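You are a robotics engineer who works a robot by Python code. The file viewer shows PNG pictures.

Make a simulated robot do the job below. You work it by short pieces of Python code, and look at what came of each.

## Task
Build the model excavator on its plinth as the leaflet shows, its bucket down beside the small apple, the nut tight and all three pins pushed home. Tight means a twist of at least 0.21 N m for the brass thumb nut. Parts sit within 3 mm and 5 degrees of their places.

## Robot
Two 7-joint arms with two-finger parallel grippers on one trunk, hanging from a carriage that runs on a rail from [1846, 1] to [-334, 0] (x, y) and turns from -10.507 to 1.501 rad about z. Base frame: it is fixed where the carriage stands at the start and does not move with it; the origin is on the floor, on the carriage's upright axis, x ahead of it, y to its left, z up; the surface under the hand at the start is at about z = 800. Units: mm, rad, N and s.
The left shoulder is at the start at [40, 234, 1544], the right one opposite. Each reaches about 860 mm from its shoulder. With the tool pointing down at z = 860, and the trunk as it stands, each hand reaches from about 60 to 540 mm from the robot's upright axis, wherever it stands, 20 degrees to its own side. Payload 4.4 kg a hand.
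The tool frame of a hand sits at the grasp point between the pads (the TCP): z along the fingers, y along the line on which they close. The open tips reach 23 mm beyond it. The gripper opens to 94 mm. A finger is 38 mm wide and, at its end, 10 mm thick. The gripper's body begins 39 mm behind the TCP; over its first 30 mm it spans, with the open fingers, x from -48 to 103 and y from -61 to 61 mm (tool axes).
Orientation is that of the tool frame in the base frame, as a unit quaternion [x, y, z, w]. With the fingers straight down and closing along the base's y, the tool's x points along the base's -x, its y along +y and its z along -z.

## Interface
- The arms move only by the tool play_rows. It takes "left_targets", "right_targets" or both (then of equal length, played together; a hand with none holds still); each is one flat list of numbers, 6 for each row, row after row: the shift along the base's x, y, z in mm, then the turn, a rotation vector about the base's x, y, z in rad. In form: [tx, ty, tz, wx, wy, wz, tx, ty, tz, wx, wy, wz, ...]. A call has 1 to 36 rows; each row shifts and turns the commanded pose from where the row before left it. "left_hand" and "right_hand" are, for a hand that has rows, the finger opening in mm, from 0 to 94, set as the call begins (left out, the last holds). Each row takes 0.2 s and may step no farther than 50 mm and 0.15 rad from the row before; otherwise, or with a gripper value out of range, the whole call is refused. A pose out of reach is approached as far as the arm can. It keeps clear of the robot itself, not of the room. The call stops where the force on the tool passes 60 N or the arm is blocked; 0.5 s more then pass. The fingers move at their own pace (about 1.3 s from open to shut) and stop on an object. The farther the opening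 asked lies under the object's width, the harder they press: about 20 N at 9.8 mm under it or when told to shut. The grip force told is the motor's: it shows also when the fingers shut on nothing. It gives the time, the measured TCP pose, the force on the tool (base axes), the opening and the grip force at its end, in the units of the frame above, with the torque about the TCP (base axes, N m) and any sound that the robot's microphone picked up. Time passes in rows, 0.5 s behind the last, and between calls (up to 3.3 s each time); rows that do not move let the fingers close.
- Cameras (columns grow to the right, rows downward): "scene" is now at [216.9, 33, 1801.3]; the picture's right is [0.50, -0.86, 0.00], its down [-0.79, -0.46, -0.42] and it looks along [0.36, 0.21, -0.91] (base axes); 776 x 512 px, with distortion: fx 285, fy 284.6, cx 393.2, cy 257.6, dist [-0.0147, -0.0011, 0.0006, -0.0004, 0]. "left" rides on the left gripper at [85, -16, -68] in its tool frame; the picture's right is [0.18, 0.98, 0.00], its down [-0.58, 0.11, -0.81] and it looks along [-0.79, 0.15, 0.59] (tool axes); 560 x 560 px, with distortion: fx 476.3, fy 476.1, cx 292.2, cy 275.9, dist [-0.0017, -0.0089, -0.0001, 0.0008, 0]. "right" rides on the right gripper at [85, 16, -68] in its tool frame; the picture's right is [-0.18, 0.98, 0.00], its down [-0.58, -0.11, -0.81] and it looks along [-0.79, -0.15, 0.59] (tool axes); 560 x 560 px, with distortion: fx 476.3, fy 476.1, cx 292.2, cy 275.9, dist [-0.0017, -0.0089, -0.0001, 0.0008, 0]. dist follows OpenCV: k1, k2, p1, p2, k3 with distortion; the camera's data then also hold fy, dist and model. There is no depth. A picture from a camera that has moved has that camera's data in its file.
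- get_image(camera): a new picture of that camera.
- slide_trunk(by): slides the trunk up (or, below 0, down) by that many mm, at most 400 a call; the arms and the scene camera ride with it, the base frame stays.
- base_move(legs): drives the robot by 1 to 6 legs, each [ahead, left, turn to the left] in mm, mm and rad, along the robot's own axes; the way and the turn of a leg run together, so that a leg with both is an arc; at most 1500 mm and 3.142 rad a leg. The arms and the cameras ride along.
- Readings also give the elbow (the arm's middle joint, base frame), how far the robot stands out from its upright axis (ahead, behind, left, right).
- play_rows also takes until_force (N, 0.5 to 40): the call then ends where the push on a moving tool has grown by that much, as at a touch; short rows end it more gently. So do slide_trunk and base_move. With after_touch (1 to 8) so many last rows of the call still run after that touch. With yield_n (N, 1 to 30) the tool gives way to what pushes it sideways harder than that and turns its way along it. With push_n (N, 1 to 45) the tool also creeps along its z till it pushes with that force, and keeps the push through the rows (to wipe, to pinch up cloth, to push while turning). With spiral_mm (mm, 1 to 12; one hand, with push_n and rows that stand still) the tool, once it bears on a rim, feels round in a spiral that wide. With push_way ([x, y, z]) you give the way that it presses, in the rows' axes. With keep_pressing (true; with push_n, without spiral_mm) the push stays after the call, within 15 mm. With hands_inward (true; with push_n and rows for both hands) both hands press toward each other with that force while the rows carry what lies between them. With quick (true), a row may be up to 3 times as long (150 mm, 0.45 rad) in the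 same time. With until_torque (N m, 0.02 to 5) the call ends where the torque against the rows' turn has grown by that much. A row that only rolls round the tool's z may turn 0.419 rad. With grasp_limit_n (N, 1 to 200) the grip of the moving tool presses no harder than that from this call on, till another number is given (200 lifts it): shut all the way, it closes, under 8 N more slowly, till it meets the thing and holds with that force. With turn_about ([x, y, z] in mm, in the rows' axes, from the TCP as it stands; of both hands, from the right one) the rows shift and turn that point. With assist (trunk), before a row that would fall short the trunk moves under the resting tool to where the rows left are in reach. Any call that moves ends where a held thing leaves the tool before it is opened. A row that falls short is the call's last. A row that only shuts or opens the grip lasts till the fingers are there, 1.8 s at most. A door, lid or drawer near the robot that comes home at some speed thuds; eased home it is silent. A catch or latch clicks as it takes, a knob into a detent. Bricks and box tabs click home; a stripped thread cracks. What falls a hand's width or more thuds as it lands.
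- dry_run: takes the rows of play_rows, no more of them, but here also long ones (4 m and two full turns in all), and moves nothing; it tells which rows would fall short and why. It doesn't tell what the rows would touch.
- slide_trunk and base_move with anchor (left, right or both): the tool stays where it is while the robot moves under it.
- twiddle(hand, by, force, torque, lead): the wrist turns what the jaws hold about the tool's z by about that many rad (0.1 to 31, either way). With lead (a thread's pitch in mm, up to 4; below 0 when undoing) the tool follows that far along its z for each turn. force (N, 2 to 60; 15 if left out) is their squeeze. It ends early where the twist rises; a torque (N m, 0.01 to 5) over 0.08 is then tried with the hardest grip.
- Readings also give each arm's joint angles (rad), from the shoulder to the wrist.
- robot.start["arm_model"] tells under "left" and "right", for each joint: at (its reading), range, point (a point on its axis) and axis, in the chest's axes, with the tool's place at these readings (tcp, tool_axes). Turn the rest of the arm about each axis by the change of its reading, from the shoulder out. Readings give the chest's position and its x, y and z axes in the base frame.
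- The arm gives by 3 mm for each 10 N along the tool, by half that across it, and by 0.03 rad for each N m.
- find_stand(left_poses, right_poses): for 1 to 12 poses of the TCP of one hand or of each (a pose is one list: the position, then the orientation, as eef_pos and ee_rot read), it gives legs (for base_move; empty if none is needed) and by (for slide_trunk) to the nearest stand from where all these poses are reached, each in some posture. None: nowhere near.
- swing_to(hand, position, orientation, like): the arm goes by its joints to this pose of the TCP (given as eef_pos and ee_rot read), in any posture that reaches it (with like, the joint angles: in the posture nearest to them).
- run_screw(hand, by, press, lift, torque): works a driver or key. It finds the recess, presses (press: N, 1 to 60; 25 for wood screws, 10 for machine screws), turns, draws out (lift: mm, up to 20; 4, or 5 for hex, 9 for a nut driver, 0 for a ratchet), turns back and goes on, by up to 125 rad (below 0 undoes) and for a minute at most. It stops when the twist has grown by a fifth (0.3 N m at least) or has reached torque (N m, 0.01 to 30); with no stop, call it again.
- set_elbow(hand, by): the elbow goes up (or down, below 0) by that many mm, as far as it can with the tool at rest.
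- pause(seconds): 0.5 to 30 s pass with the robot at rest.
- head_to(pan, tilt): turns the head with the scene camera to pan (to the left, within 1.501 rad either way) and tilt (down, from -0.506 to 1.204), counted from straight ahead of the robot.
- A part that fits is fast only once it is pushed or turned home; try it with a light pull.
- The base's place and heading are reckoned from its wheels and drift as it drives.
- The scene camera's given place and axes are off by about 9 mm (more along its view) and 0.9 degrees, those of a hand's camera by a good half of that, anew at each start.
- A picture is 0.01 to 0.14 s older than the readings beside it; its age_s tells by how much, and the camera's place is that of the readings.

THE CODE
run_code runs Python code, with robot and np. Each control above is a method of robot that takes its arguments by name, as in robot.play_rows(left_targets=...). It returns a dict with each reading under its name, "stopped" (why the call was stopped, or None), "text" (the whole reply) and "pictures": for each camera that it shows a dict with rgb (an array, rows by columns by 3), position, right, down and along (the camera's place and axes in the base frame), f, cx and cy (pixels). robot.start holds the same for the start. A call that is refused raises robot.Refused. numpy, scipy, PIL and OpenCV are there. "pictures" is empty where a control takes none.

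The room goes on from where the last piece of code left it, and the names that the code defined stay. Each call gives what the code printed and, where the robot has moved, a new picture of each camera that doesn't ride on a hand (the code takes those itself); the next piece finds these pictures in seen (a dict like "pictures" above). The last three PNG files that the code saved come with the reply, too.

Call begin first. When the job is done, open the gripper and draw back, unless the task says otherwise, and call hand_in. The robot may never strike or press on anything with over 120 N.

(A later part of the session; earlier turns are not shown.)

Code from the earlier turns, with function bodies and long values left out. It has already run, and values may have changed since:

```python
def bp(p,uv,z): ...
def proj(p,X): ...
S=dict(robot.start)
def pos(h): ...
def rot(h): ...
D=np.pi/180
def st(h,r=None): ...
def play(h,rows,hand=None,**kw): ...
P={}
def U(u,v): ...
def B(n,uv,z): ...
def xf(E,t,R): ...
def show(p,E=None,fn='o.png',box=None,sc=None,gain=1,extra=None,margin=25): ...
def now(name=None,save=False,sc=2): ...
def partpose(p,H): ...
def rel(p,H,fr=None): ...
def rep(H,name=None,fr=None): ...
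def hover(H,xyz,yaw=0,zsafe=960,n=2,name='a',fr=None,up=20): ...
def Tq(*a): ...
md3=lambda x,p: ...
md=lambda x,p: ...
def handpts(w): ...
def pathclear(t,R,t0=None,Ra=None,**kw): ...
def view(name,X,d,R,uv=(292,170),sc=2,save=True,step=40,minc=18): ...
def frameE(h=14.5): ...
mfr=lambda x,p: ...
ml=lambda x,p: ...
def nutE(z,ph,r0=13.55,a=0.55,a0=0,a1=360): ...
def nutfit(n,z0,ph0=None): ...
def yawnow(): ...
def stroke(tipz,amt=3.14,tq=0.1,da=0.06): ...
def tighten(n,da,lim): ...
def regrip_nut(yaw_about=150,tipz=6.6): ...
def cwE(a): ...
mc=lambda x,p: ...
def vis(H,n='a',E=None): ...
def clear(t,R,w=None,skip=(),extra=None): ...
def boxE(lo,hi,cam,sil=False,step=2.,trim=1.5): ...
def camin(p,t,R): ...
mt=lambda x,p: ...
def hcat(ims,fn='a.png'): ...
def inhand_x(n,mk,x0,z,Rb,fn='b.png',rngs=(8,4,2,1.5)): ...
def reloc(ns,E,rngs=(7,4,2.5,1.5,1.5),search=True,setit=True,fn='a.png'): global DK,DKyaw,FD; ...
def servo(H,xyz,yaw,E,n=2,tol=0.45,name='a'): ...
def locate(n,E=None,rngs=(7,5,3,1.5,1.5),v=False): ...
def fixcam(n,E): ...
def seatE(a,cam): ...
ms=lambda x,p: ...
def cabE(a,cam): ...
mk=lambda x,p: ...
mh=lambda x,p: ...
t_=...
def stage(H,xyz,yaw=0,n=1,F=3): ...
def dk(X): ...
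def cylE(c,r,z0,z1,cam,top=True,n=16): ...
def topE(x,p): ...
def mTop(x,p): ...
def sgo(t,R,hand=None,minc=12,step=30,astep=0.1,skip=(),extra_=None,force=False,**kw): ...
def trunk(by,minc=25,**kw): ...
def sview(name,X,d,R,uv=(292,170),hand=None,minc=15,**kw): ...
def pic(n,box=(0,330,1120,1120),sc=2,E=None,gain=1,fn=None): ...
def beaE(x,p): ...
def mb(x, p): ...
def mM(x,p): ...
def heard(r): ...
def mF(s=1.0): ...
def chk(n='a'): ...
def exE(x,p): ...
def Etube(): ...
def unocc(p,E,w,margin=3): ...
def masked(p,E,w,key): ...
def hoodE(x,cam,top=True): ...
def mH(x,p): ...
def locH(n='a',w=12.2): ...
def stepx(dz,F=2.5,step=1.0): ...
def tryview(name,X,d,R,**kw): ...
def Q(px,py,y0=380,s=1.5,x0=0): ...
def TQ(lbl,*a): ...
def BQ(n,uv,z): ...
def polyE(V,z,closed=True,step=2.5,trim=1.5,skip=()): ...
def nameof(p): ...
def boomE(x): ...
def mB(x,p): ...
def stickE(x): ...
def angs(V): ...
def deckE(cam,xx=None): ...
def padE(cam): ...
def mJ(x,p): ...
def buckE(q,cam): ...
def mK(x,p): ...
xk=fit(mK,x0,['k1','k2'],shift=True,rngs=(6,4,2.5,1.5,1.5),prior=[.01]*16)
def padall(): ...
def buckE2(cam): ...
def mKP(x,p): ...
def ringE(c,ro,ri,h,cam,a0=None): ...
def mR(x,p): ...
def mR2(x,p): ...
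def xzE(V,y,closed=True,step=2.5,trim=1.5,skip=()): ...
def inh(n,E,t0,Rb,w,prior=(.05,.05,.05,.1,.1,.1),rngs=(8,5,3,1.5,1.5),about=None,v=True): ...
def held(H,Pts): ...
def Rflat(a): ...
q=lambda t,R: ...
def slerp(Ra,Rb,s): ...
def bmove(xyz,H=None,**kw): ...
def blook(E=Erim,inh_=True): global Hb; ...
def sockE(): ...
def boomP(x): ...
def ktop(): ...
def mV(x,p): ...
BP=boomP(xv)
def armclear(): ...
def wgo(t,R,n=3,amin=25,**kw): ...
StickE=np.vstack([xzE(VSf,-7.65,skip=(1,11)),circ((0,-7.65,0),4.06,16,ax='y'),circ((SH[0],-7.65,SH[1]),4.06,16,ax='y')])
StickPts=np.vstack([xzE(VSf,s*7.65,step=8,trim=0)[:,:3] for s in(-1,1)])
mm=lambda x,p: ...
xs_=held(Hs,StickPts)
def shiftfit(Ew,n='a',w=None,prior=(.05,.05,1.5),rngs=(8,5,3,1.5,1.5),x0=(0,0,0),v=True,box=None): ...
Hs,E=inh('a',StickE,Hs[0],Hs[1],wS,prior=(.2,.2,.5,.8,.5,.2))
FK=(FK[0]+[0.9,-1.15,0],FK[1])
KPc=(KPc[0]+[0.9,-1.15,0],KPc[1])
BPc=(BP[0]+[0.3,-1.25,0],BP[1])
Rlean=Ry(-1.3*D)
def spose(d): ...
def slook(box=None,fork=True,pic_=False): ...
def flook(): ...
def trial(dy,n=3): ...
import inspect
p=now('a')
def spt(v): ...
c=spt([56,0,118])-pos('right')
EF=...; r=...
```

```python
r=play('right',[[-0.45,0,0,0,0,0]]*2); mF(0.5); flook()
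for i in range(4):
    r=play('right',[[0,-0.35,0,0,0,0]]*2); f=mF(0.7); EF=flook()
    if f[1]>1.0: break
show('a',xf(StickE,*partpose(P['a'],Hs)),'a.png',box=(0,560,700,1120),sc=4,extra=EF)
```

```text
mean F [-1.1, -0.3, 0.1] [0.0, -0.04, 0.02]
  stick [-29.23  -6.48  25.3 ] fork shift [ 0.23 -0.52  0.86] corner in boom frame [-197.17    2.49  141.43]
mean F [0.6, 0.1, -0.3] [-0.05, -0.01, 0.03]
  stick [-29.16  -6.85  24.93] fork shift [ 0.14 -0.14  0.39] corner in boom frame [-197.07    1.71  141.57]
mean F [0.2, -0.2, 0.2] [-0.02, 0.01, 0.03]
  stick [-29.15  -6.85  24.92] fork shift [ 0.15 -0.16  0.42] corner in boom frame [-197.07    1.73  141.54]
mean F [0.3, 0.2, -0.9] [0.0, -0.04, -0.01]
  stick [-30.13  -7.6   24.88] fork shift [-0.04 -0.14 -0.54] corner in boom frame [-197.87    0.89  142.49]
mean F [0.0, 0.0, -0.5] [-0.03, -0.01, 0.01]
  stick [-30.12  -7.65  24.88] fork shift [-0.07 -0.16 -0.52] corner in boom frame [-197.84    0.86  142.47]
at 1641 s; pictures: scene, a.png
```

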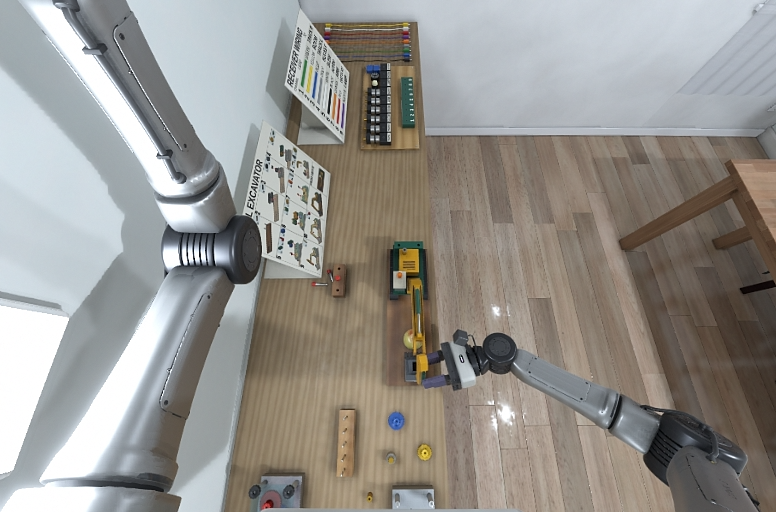

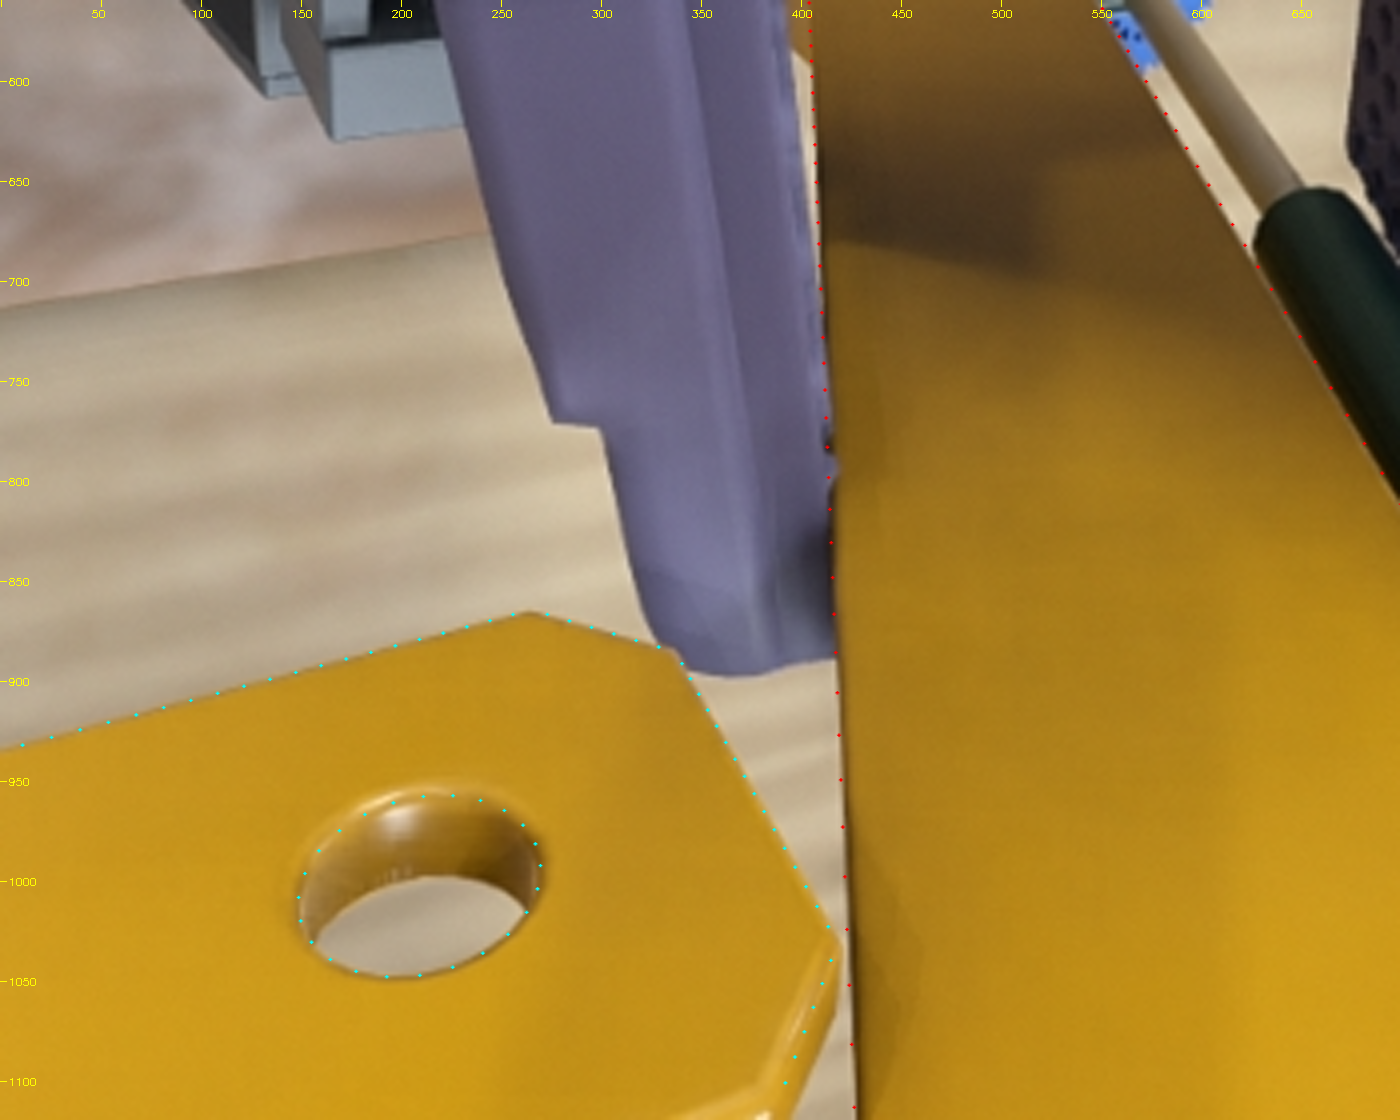

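```python
for i in range(3):
    r=play('right',[[0.1,-0.35,0,0,0,0]]*2); f=mF(0.7); EF=flook()
    if f[1]>1.0: break
r=play('right',[[0.6,0,0,0,0,0]]*3,until_force=2.5); heard(r); f=mF(0.7); EF=flook()
show('a',xf(StickE,*partpose(P['a'],Hs)),'a.png',box=(0,560,700,1120),sc=4,extra=EF)
```

```text
mean F [-0.3, 1.0, -1.0] [-0.04, 0.01, 0.01]
  stick [-30.1   -8.2   26.62] fork shift [0.08 0.14 1.07] corner in boom frame [-197.8     0.17  142.54]
mean F [0.9, 0.2, 0.0] [-0.04, -0.01, -0.01]
  stick [-29.01  -9.86  25.3 ] fork shift [ 0.11 -1.61 -0.25] corner in boom frame [-196.76    0.13  142.53]
mean F [0.8, 0.0, -0.7] [-0.02, -0.02, 0.02]
  stick [-29.01  -9.86  25.3 ] fork shift [ 0.09 -1.57 -0.29] corner in boom frame [-196.74    0.09  142.58]
   ran [] F [0.0, 0.5, 0.0] T [-0.01, 0.02, -0.03] pos [422.2 -91.  998.1] w 38.7
mean F [-0.8, 0.8, -0.6] [-0.03, -0.01, 0.0]
  stick [-28.46  -9.81  25.24] fork shift [-0.36 -1.88 -0.18] corner in boom frame [-195.78    0.31  142.4 ]
at 1648 s; pictures: scene, a.png
```

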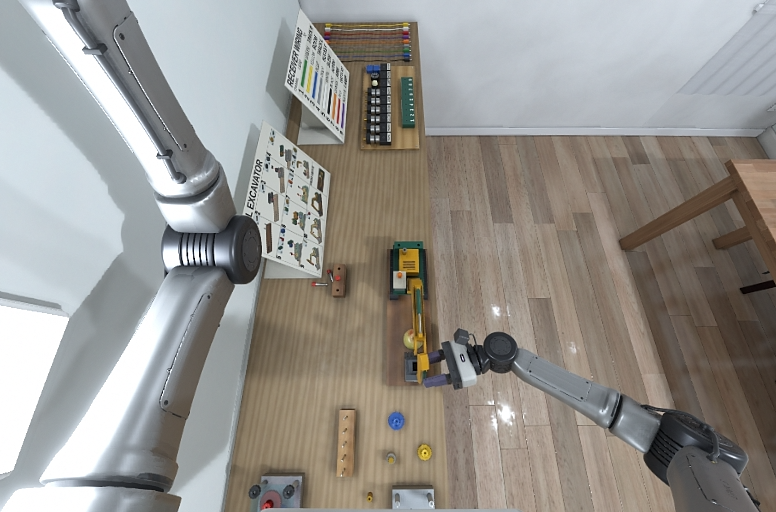

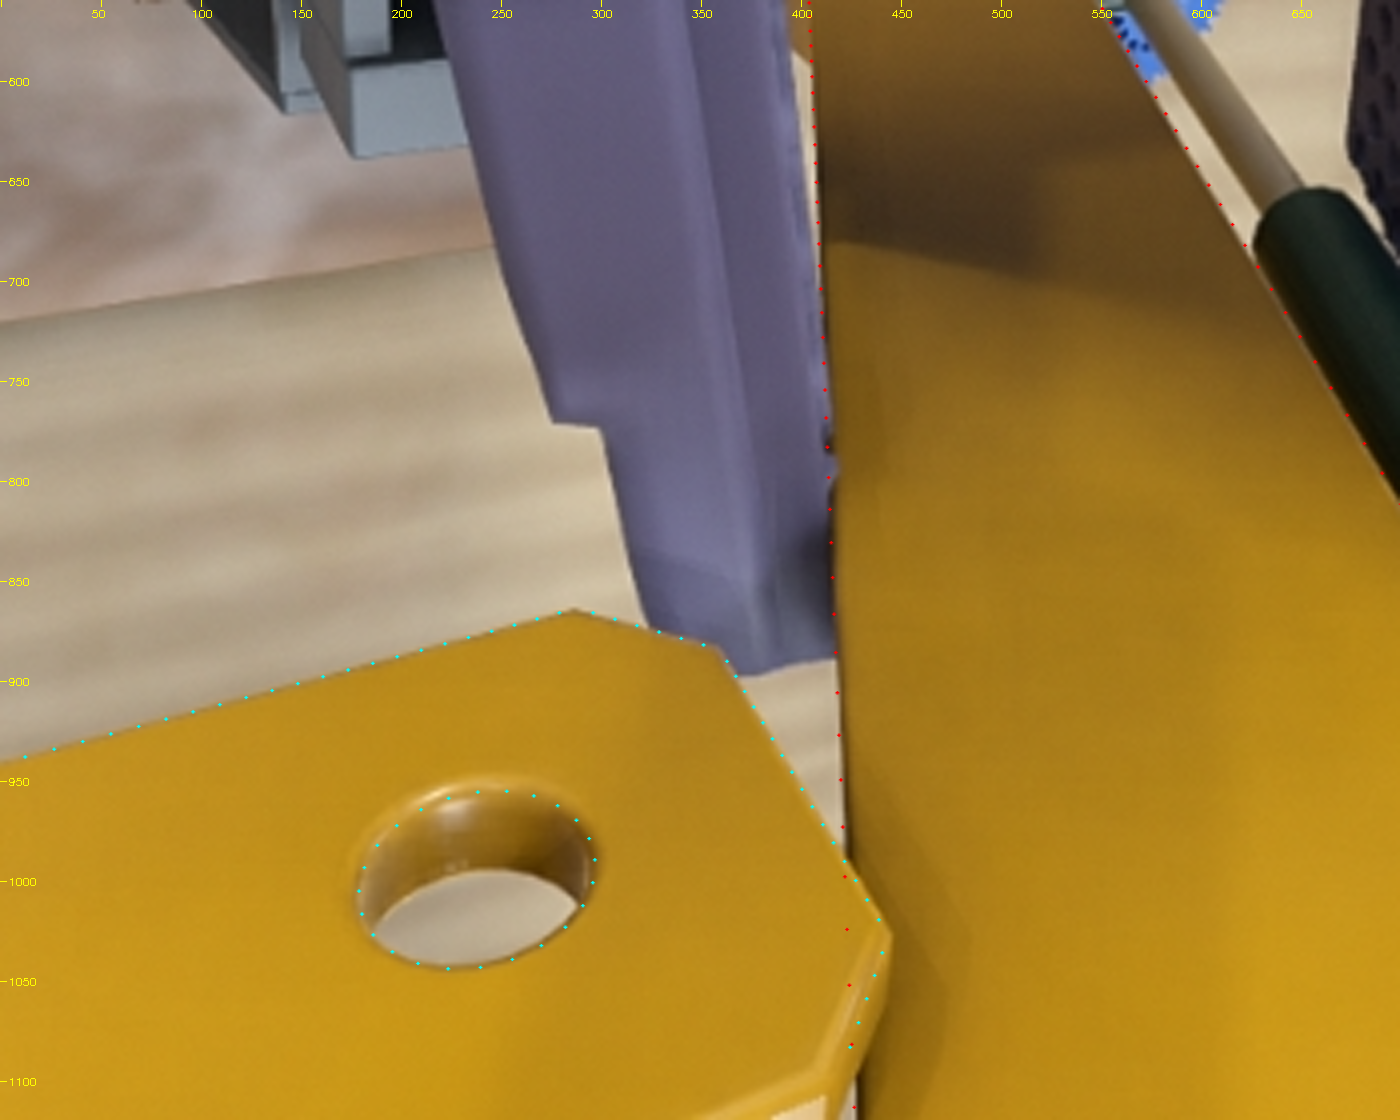

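```python
for i in range(4):
    c=spt([55,-7.7,118])-pos('right')
    r=play('right',[[0.35,0.03,0,0,0,-1.25*D]]*2,turn_about=[float(x) for x in c],until_force=2.5); heard(r); f=mF(0.6); EF=flook()
    if r['stopped'] or f[0]<-1.6: break
print(rel(P['a'],Hs,FK))
show('a',xf(StickE,*partpose(P['a'],Hs)),'a.png',box=(0,560,700,1120),sc=4,extra=EF)
```

```text
ran [] F [-0.2, 0.7, -0.7] T [-0.01, 0.01, 0.04] pos [423.4 -90.3 998.3] w 38.7
mean F [-0.5, -0.6, -0.6] [0.01, 0.03, -0.04]
  stick [-26.88  -8.38  25.37] fork shift [ 0.13 -2.7   0.18] corner in boom frame [-194.31    0.44  142.12]
   ran [] F [1.0, -0.5, -0.2] T [-0.03, -0.01, -0.02] pos [423.4 -87.3 998.2] w 38.7
mean F [0.7, 0.2, 0.1] [0.0, 0.01, 0.01]
  stick [-26.1   -5.51  25.59] fork shift [-0.22 -1.96  0.21] corner in boom frame [-192.78    0.5   142.22]
   ran [] F [-0.1, 0.9, -0.3] T [0.01, -0.03, 0.0] pos [422.3 -85.4 999.6] w 38.7
mean F [-0.4, -0.2, -0.9] [-0.02, 0.03, 0.01]
  stick [-25.36  -2.44  27.1 ] fork shift [-0.73 -1.16  0.68] corner in boom frame [-191.41    0.34  143.26]
   ran [] F [0.2, -0.1, -0.7] T [0.03, -0.01, 0.03] pos [423.4 -83.3 997.5] w 38.7
mean F [1.3, -0.6, -1.0] [0.03, -0.02, 0.01]
  stick [-23.87  -0.35  24.8 ] fork shift [-0.36 -1.12 -0.04] corner in boom frame [-190.29    0.67  141.67]
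(array([-23.869,  -0.348,  24.8  ]), array([-0.098, -1.242,  0.092]))
at 1656 s; pictures: scene, a.png
```

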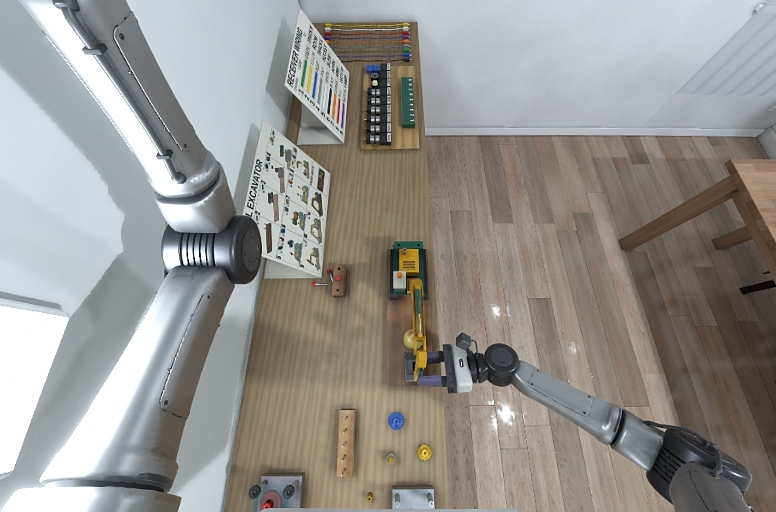

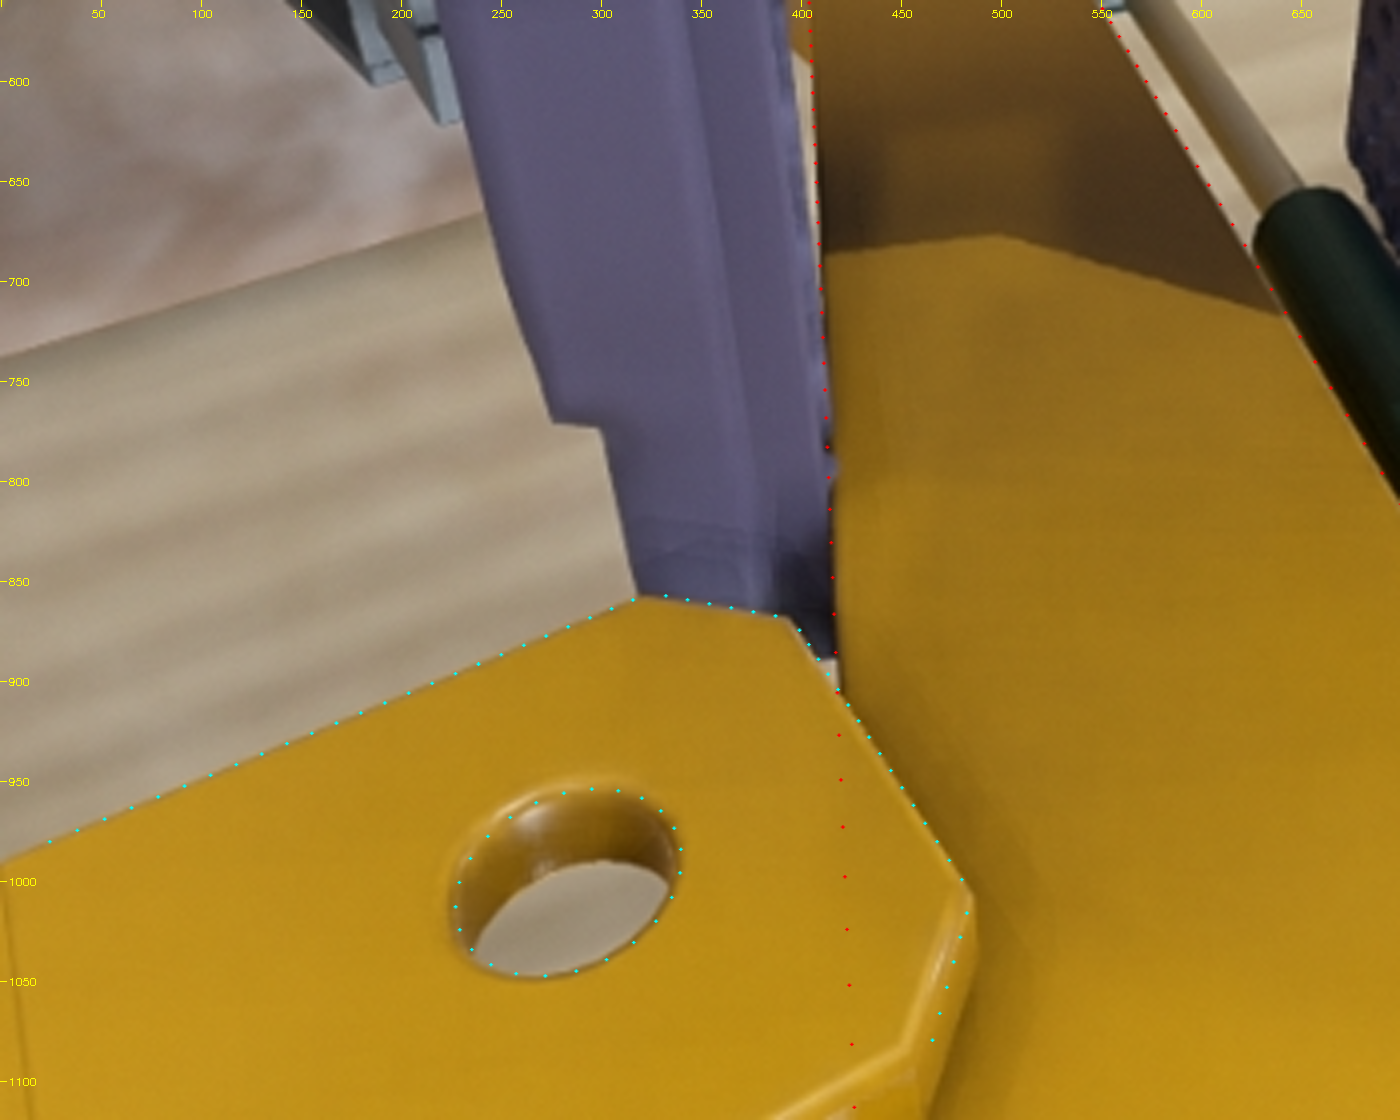

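```python
for i in range(4):
    r=play('right',[[1.4,0.08,-0.05,0,0,0]]*4,until_force=2.5); heard(r); f=mF(0.6); EF=flook()
    if r['stopped'] or f[0]<-1.8: break
slook(fork=False)
show('a',xf(StickE,*partpose(P['a'],Hs)),'a.png',box=(0,380,900,1120),sc=3,extra=xf(ktop(),*KPc))
```

```text
ran [] F [-0.4, -0.4, 0.0] T [0.02, 0.01, 0.01] pos [427.7 -82.7 996.7] w 38.7
mean F [-0.2, 0.4, 0.7] [-0.01, 0.0, -0.01]
  stick [-19.45   0.04  23.92] fork shift [-1.18 -0.89 -0.63] corner in boom frame [-185.1     0.6   141.32]
   ran [] F [0.6, -0.4, -0.4] T [-0.01, -0.01, 0.01] pos [434.7 -84.8 996.2] w 38.7
mean F [-0.4, 0.7, 0.2] [0.02, 0.0, 0.02]
  stick [-12.83  -0.99  23.45] fork shift [ 0.18 -2.59  0.38] corner in boom frame [-179.72    1.29  139.67]
   ran [] F [-0.1, 0.4, -0.7] T [-0.02, -0.04, 0.01] pos [439.7 -83.7 996.9] w 38.7
mean F [-0.5, 1.5, 0.0] [0.01, 0.01, -0.01]
  stick [-7.37 -0.18 24.32] fork shift [-0.41 -1.84  0.48] corner in boom frame [-173.65    1.32  140.36]
   ran [] F [-0.7, 0.7, -1.0] T [0.0, -0.01, -0.01] pos [445.3 -82.6 996. ] w 38.7
mean F [0.1, -0.2, -0.8] [-0.02, -0.01, -0.02]
  stick [-2.11  2.09 23.36] fork shift [ 0.12  0.56 -0.07] corner in boom frame [-169.03    1.16  139.94]
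tenon [-0.41  0.83 23.31] rot [-0.02 -1.25 -0.05] dK [-1.69  1.27  0.  ] n26
at 1666 s; pictures: scene, a.png
```

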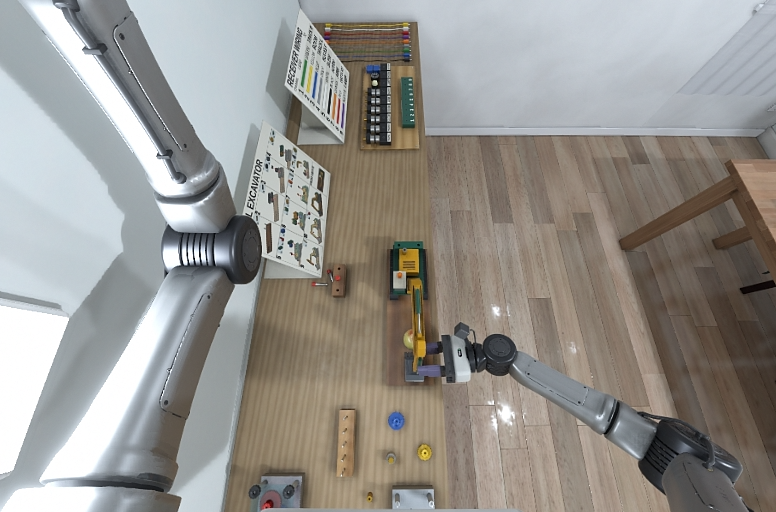

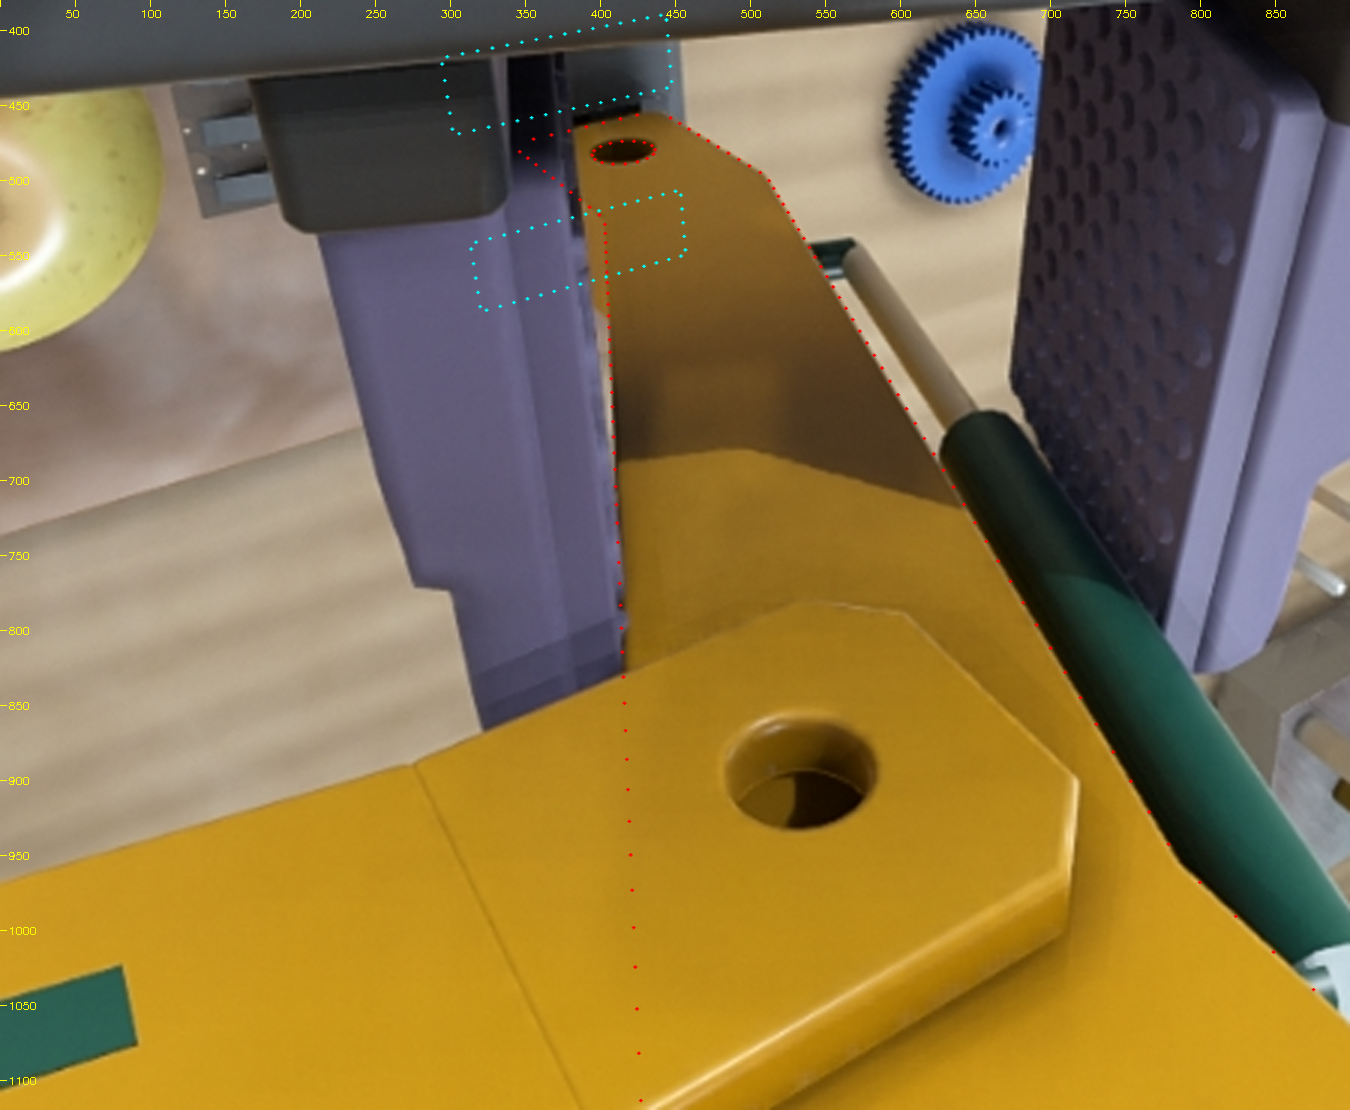

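```python
p=P['a']
show('a',None,'a.png',box=(340,390,520,520),sc=12,gain=1.6)
dK=np.array([-1.69,1.27,0])
show('a',xf(StickE,*partpose(p,Hs)),'b.png',box=(340,390,520,520),sc=12,gain=1.6,extra=xf(ktop(),KPc[0]+dK,KPc[1]))
```

```text
at 1666 s; pictures: a.png, b.png
```

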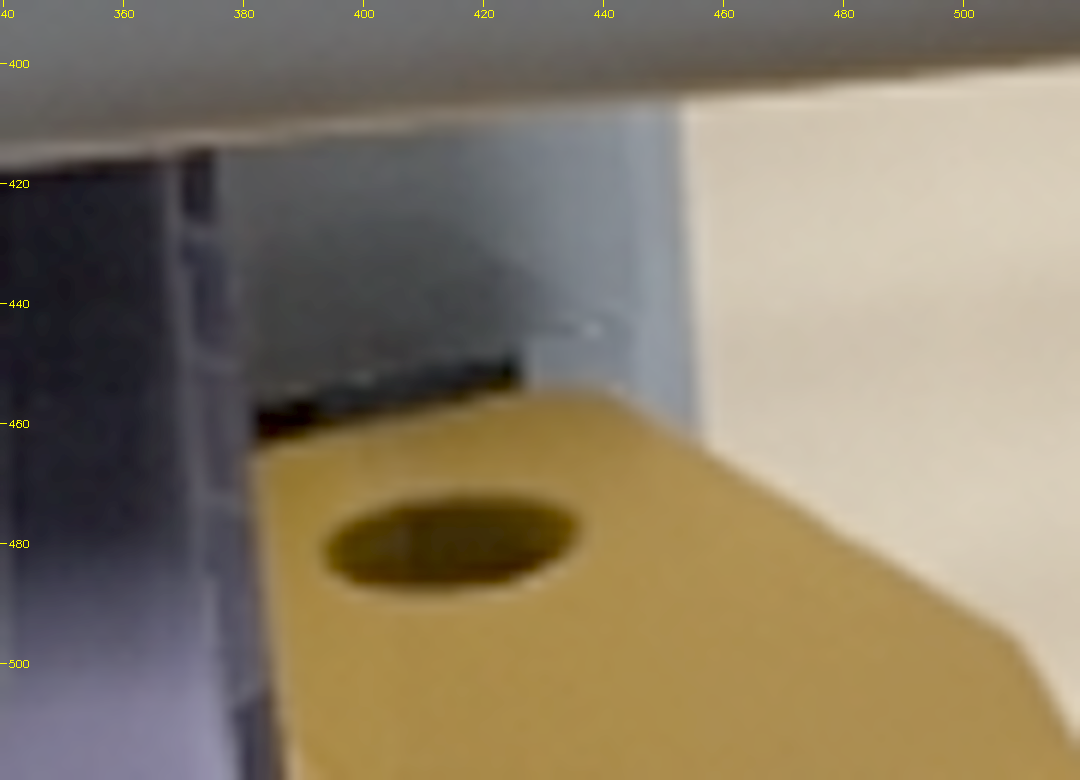

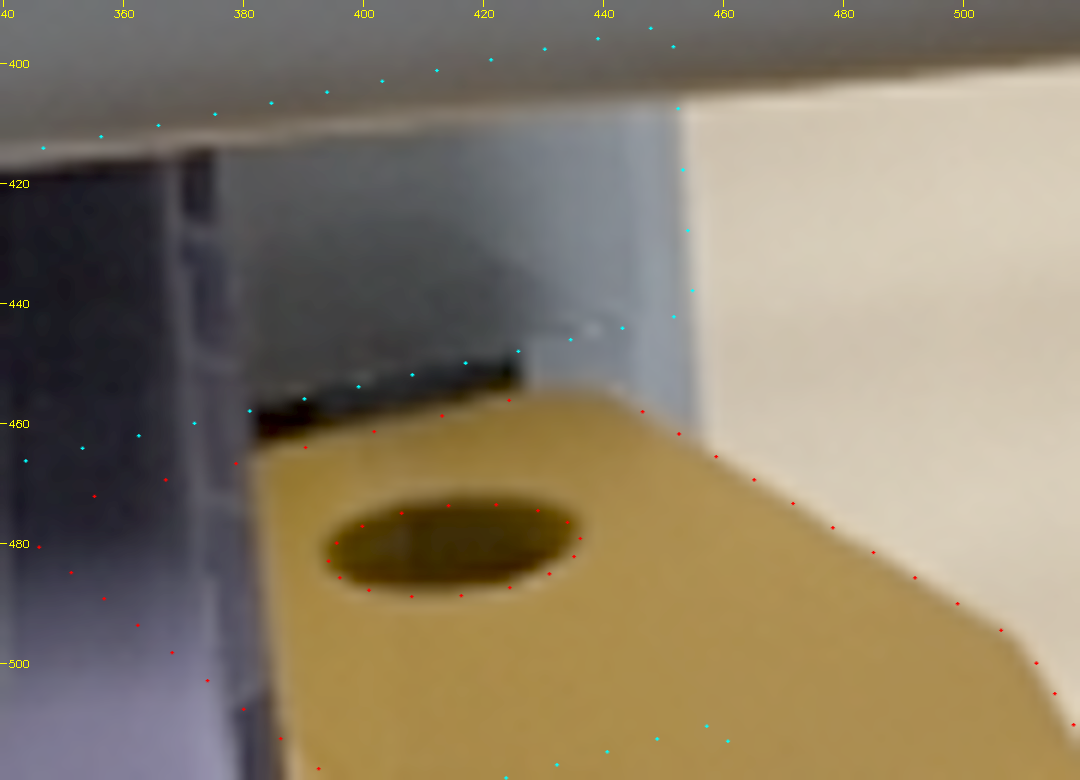

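```python
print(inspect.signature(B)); 
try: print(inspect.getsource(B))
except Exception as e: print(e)
print(np.round(StickPts(xs_),2)); print(xk.round(2))
def bp(p,u,v,z):
    # pixel in flipped 1120 coordinates -> point at height z
    from scipy.optimize import least_squares
    f=lambda x:(1119-2*proj(p,np.array([[x[0],x[1],z]]))[0]-.5)-np.array([u,v])
    r=least_squares(f,p['tp'][:2]+[0,20]); return np.r_[r.x,z]
t_,R_=partpose(p,Hs)
for uv in((426.5,448.3),(385,457)):
    X=bp(p,*uv,FK[0][2]+9.8); print(FK[1].T@(X-t_))
for q in StickPts(xs_)[:12]:
    q=np.array(q,float)
    if len(q)==2: q=np.array([q[0],-7.7,q[1]])
    print(q.round(1),(FK[1].T@R_@q).round(2),(1119-2*proj(p,(t_+R_@q)[None])[0]).round(1))
```

```text
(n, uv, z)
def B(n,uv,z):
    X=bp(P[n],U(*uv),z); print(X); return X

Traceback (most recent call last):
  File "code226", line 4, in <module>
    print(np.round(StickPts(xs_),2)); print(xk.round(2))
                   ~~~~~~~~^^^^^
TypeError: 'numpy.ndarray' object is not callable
at 1666 s; pictures: none, as the robot has not moved
```

```python
print(np.round(StickPts,2)); print(xk.round(2))
t_,R_=partpose(p,Hs)
for uv in((426.5,448.3),(385,457)):
    X=bp(p,U(*uv),FK[0][2]+9.8); print(FK[1].T@(X-t_))
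for q in StickPts[:12]:
    q=np.array(q,float)
    if len(q)==2: q=np.array([q[0],-7.7,q[1]])
    print(q.round(1),(FK[1].T@R_@q).round(2),(1119-2*proj(p,(t_+R_@q)[None])[0]).round(1))
```

```text
[[ -9.14  -7.65 -11.73]
 [  0.01  -7.65 -11.72]
 [  9.17  -7.65 -11.71]
 [  9.17  -7.65 -11.71]
 [ 10.94  -7.65  -9.93]
 [ 10.94  -7.65  -9.93]
 [ 10.95  -7.65  -0.62]
 [ 10.96  -7.65   8.69]
 [ 10.97  -7.65  17.99]
 [ 10.97  -7.65  17.99]
 [ 14.2   -7.65  25.32]
 [ 17.43  -7.65  32.64]
 [ 20.66  -7.65  39.96]
 [ 23.89  -7.65  47.29]
 [ 27.13  -7.65  54.61]
 [ 30.36  -7.65  61.94]
 [ 33.59  -7.65  69.26]
 [ 36.82  -7.65  76.59]
 [ 40.05  -7.65  83.91]
 [ 43.28  -7.65  91.24]
 [ 46.51  -7.65  98.56]
 [ 49.74  -7.65 105.89]
 [ 52.97  -7.65 113.21]
 [ 56.2   -7.65 120.53]
 [ 56.2   -7.65 120.53]
 [ 56.17  -7.65 130.5 ]
 [ 56.15  -7.65 140.47]
 [ 56.12  -7.65 150.44]
 [ 56.12  -7.65 150.44]
 [ 54.87  -7.65 159.37]
 [ 53.61  -7.65 168.3 ]
 [ 52.36  -7.65 177.23]
 [ 52.36  -7.65 177.23]
 [ 38.35  -7.65 177.41]
 [ 38.35  -7.65 177.41]
 [ 33.08  -7.65 168.65]
 [ 27.81  -7.65 159.88]
 [ 22.55  -7.65 151.12]
 [ 22.55  -7.65 151.12]
 [ 22.46  -7.65 141.1 ]
 [ 22.37  -7.65 131.08]
 [ 22.28  -7.65 121.06]
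 [ 22.28  -7.65 121.06]
 [ 19.73  -7.65 113.13]
 [ 17.18  -7.65 105.2 ]
 [ 14.64  -7.65  97.27]
 [ 12.09  -7.65  89.35]
 [  9.54  -7.65  81.42]
 [  6.99  -7.65  73.49]
 [  4.44  -7.65  65.56]
 [  1.89  -7.65  57.63]
 [ -0.65  -7.65  49.7 ]
 [ -3.2   -7.65  41.78]
 [ -5.75  -7.65  33.85]
 [ -8.3   -7.65  25.92]
 [-10.85  -7.65  17.99]
 [-10.85  -7.65  17.99]
 [-10.85  -7.65   8.86]
 [-10.85  -7.65  -0.27]
 [-10.85  -7.65  -9.4 ]
 [-10.85  -7.65  -9.4 ]
 [ -9.14  -7.65 -11.73]
 [ -9.14   7.65 -11.73]
 [  0.01   7.65 -11.72]
 [  9.17   7.65 -11.71]
 [  9.17   7.65 -11.71]
 [ 10.94   7.65  -9.93]
 [ 10.94   7.65  -9.93]
 [ 10.95   7.65  -0.62]
 [ 10.96   7.65   8.69]
 [ 10.97   7.65  17.99]
 [ 10.97   7.65  17.99]
 [ 14.2    7.65  25.32]
 [ 17.43   7.65  32.64]
 [ 20.66   7.65  39.96]
 [ 23.89   7.65  47.29]
 [ 27.13   7.65  54.61]
 [ 30.36   7.65  61.94]
 [ 33.59   7.65  69.26]
 [ 36.82   7.65  76.59]
 [ 40.05   7.65  83.91]
 [ 43.28   7.65  91.24]
 [ 46.51   7.65  98.56]
 [ 49.74   7.65 105.89]
 [ 52.97   7.65 113.21]
 [ 56.2    7.65 120.53]
 [ 56.2    7.65 120.53]
 [ 56.17   7.65 130.5 ]
 [ 56.15   7.65 140.47]
 [ 56.12   7.65 150.44]
 [ 56.12   7.65 150.44]
 [ 54.87   7.65 159.37]
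 [ 53.61   7.65 168.3 ]
 [ 52.36   7.65 177.23]
 [ 52.36   7.65 177.23]
 [ 38.35   7.65 177.41]
 [ 38.35   7.65 177.41]
 [ 33.08   7.65 168.65]
 [ 27.81   7.65 159.88]
 [ 22.55   7.65 151.12]
 [ 22.55   7.65 151.12]
 [ 22.46   7.65 141.1 ]
 [ 22.37   7.65 131.08]
 [ 22.28   7.65 121.06]
 [ 22.28   7.65 121.06]
 [ 19.73   7.65 113.13]
 [ 17.18   7.65 105.2 ]
 [ 14.64   7.65  97.27]
 [ 12.09   7.65  89.35]
 [  9.54   7.65  81.42]
 [  6.99   7.65  73.49]
 [  4.44   7.65  65.56]
 [  1.89   7.65  57.63]
 [ -0.65   7.65  49.7 ]
 [ -3.2    7.65  41.78]
 [ -5.75   7.65  33.85]
 [ -8.3    7.65  25.92]
 [-10.85   7.65  17.99]
 [-10.85   7.65  17.99]
 [-10.85   7.65   8.86]
 [-10.85   7.65  -0.27]
 [-10.85   7.65  -9.4 ]
 [-10.85   7.65  -9.4 ]
 [ -9.14   7.65 -11.73]]
[551.45  86.24  -0.88  15.84  18.3   81.78  72.02   4.26  24.72  55.97  19.44 -21.91 -34.74  43.4    7.85  11.31]
[ -8.714  -8.636 -13.507]
[  0.59   -8.718 -13.507]
[ -9.1  -7.6 -11.7] [ -8.89  -7.65 -11.92] [431.4 455.2]
[  0.   -7.6 -11.7] [  0.26  -7.65 -11.71] [390.9 464.6]
[  9.2  -7.6 -11.7] [  9.42  -7.66 -11.5 ] [348.7 474.4]
[  9.2  -7.6 -11.7] [  9.42  -7.66 -11.5 ] [348.7 474.4]
[10.9 -7.6 -9.9] [11.15 -7.66 -9.68] [343.7 478.9]
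[10.9 -7.6 -9.9] [11.15 -7.66 -9.68] [343.7 478.9]
[10.9 -7.6 -0.6] [10.95 -7.66 -0.38] [362.  493.4]
[11.  -7.6  8.7] [10.76 -7.66  8.93] [381.7 509.1]
[11.  -7.6 18. ] [10.57 -7.65 18.23] [403.2 526.1]
[11.  -7.6 18. ] [10.57 -7.65 18.23] [403.2 526.1]
[14.2 -7.6 25.3] [13.64 -7.65 25.62] [404.  545.4]
[17.4 -7.6 32.6] [16.71 -7.65 33.02] [404.8 566.4]
at 1666 s; pictures: none, as the robot has not moved
```

```python
c=spt([56,0,121])-pos('right')
r=play('right',[[0.45,-0.25,0,0,-0.13*D,0]]*3,turn_about=[float(x) for x in c],until_force=3); heard(r); mF(0.6); flook()
p=P['a']; print(rel(p,Hs,FK))
show('a',xf(StickE,*partpose(p,Hs)),'b.png',box=(340,390,520,520),sc=12,gain=1.6)
```

```text
ran [] F [-0.1, -0.2, 0.2] T [-0.01, -0.02, 0.02] pos [448.8 -83.5 996.4] w 38.7
mean F [-0.3, 1.3, -0.3] [-0.02, -0.01, 0.01]
  stick [ 1.04 -0.01 23.11] fork shift [ 0.66 -0.49  0.03] corner in boom frame [-167.4     0.46  139.98]
(array([ 1.044, -0.006, 23.108]), array([-0.126, -1.716,  0.081]))
at 1668 s; pictures: scene, b.png
```

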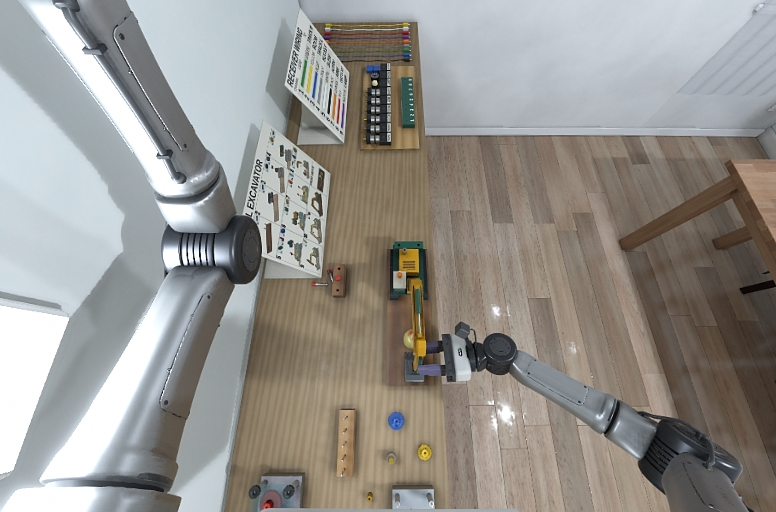

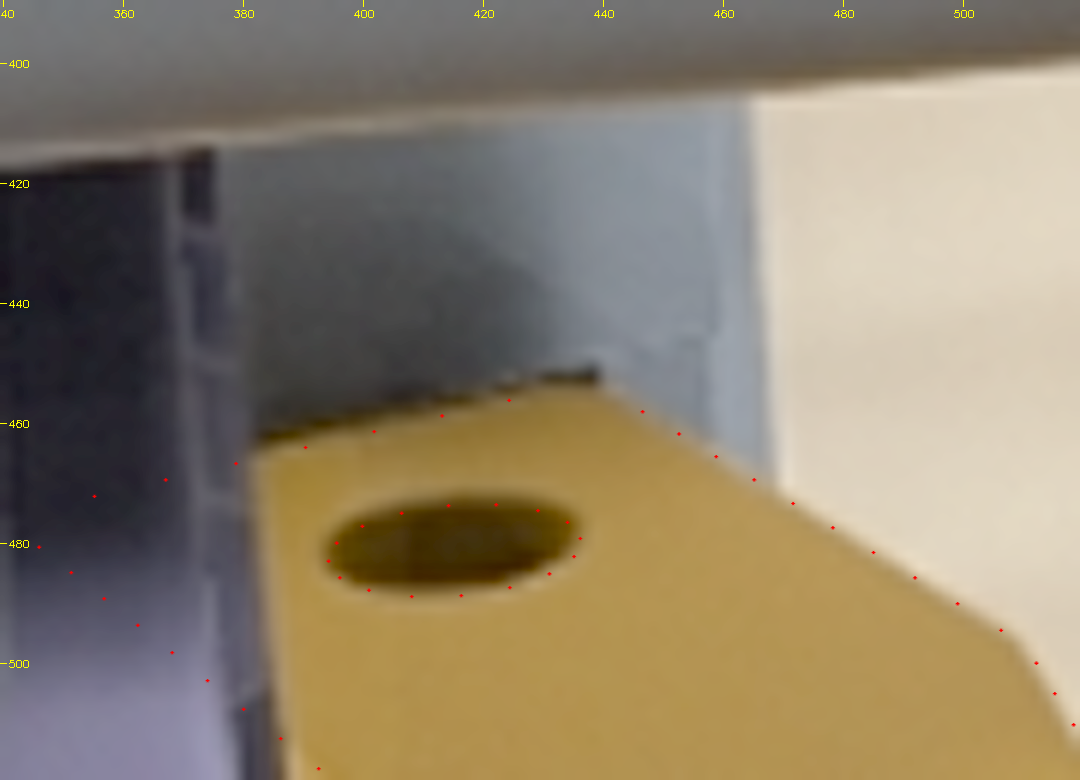

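```python
t_,R_=partpose(p,Hs)
for uv in((439,450.3),(395,459.3)):
    X=bp(p,U(*uv),FK[0][2]+9.8); print(FK[1].T@(X-t_))
r=play('right',[[0,0.2,0,0,0,0]]*2)
r=play('right',[[0,0,-0.7,0,0,0]]*6,until_force=2.5); heard(r); mF(0.6); flook()
p=P['a']; print(rel(p,Hs,FK))
show('a',xf(StickE,*partpose(p,Hs)),'b.png',box=(340,390,520,520),sc=12,gain=1.6)
```

```text
[-11.26   -7.76  -13.308]
[ -1.315  -7.865 -13.308]
   ran [] F [0.0, -0.3, -0.9] T [-0.04, 0.01, 0.02] pos [447.5 -83.5 993.2] w 38.7
mean F [-0.2, -0.2, -0.1] [-0.04, 0.01, 0.0]
  stick [ 0.58  0.78 20.58] fork shift [-0.03 -0.58  0.81] corner in boom frame [-167.4     1.07  136.74]
(array([ 0.578,  0.776, 20.575]), array([-0.037, -1.8  ,  0.008]))
at 1671 s; pictures: scene, b.png
```

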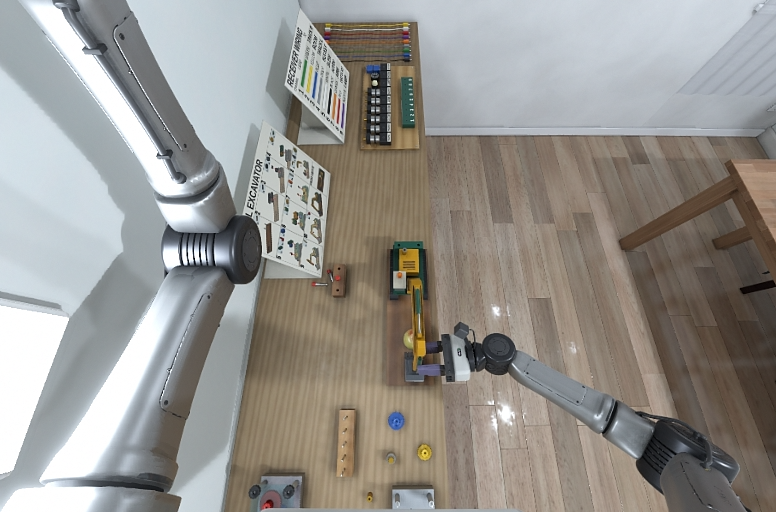

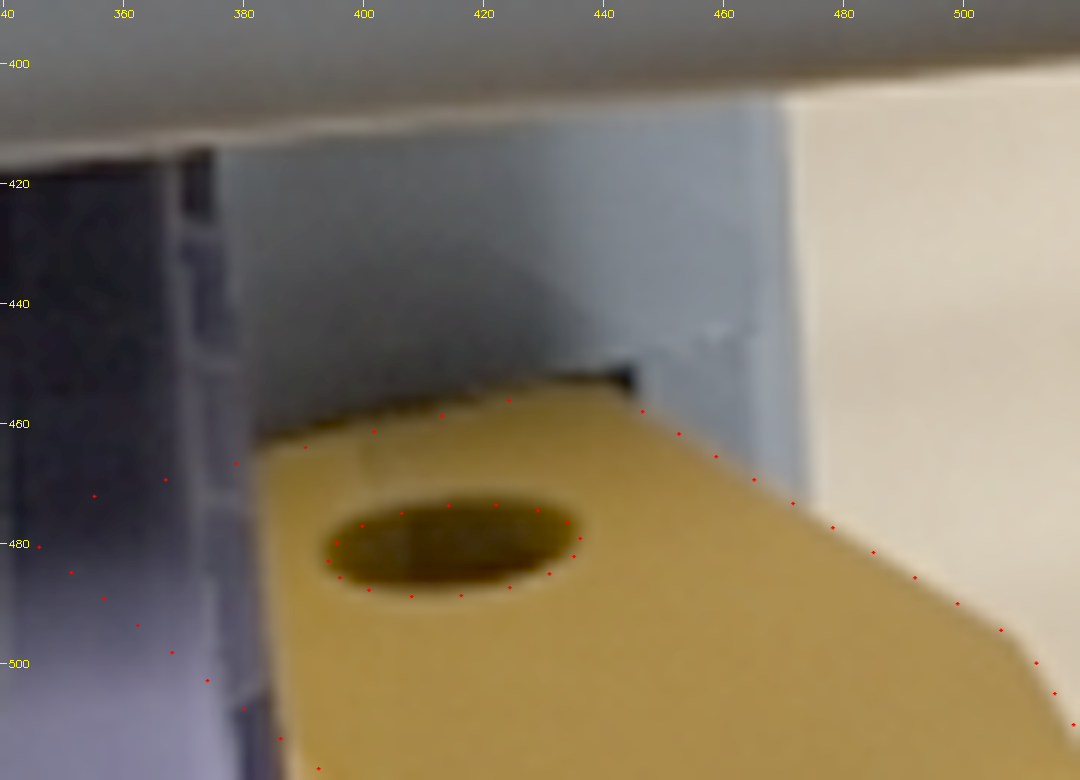

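```python
for i in range(2):
    r=play('right',[[0,0,-0.7,0,0,0]]*5,until_force=2.5); heard(r); f=mF(0.6); flook()
    if r['stopped'] or f[2]>1.5: break
p=P['a']; print(rel(p,Hs,FK))
show('a',xf(StickE,*partpose(p,Hs)),'b.png',box=(340,390,520,520),sc=12,gain=1.6)
```

```text
stop [] F [-0.4, 0.6, -0.6] T [0.01, 0.01, 0.04] pos [448.1 -82.4 989.1] w 38.7
mean F [-0.7, 0.1, -0.9] [-0.02, -0.01, 0.02]
  stick [ 1.08  0.75 17.14] fork shift [ 0.8  -0.63  0.49] corner in boom frame [-167.37    0.85  133.44]
(array([ 1.075,  0.753, 17.136]), array([ 0.054, -1.597, -0.028]))
at 1674 s; pictures: scene, b.png
```

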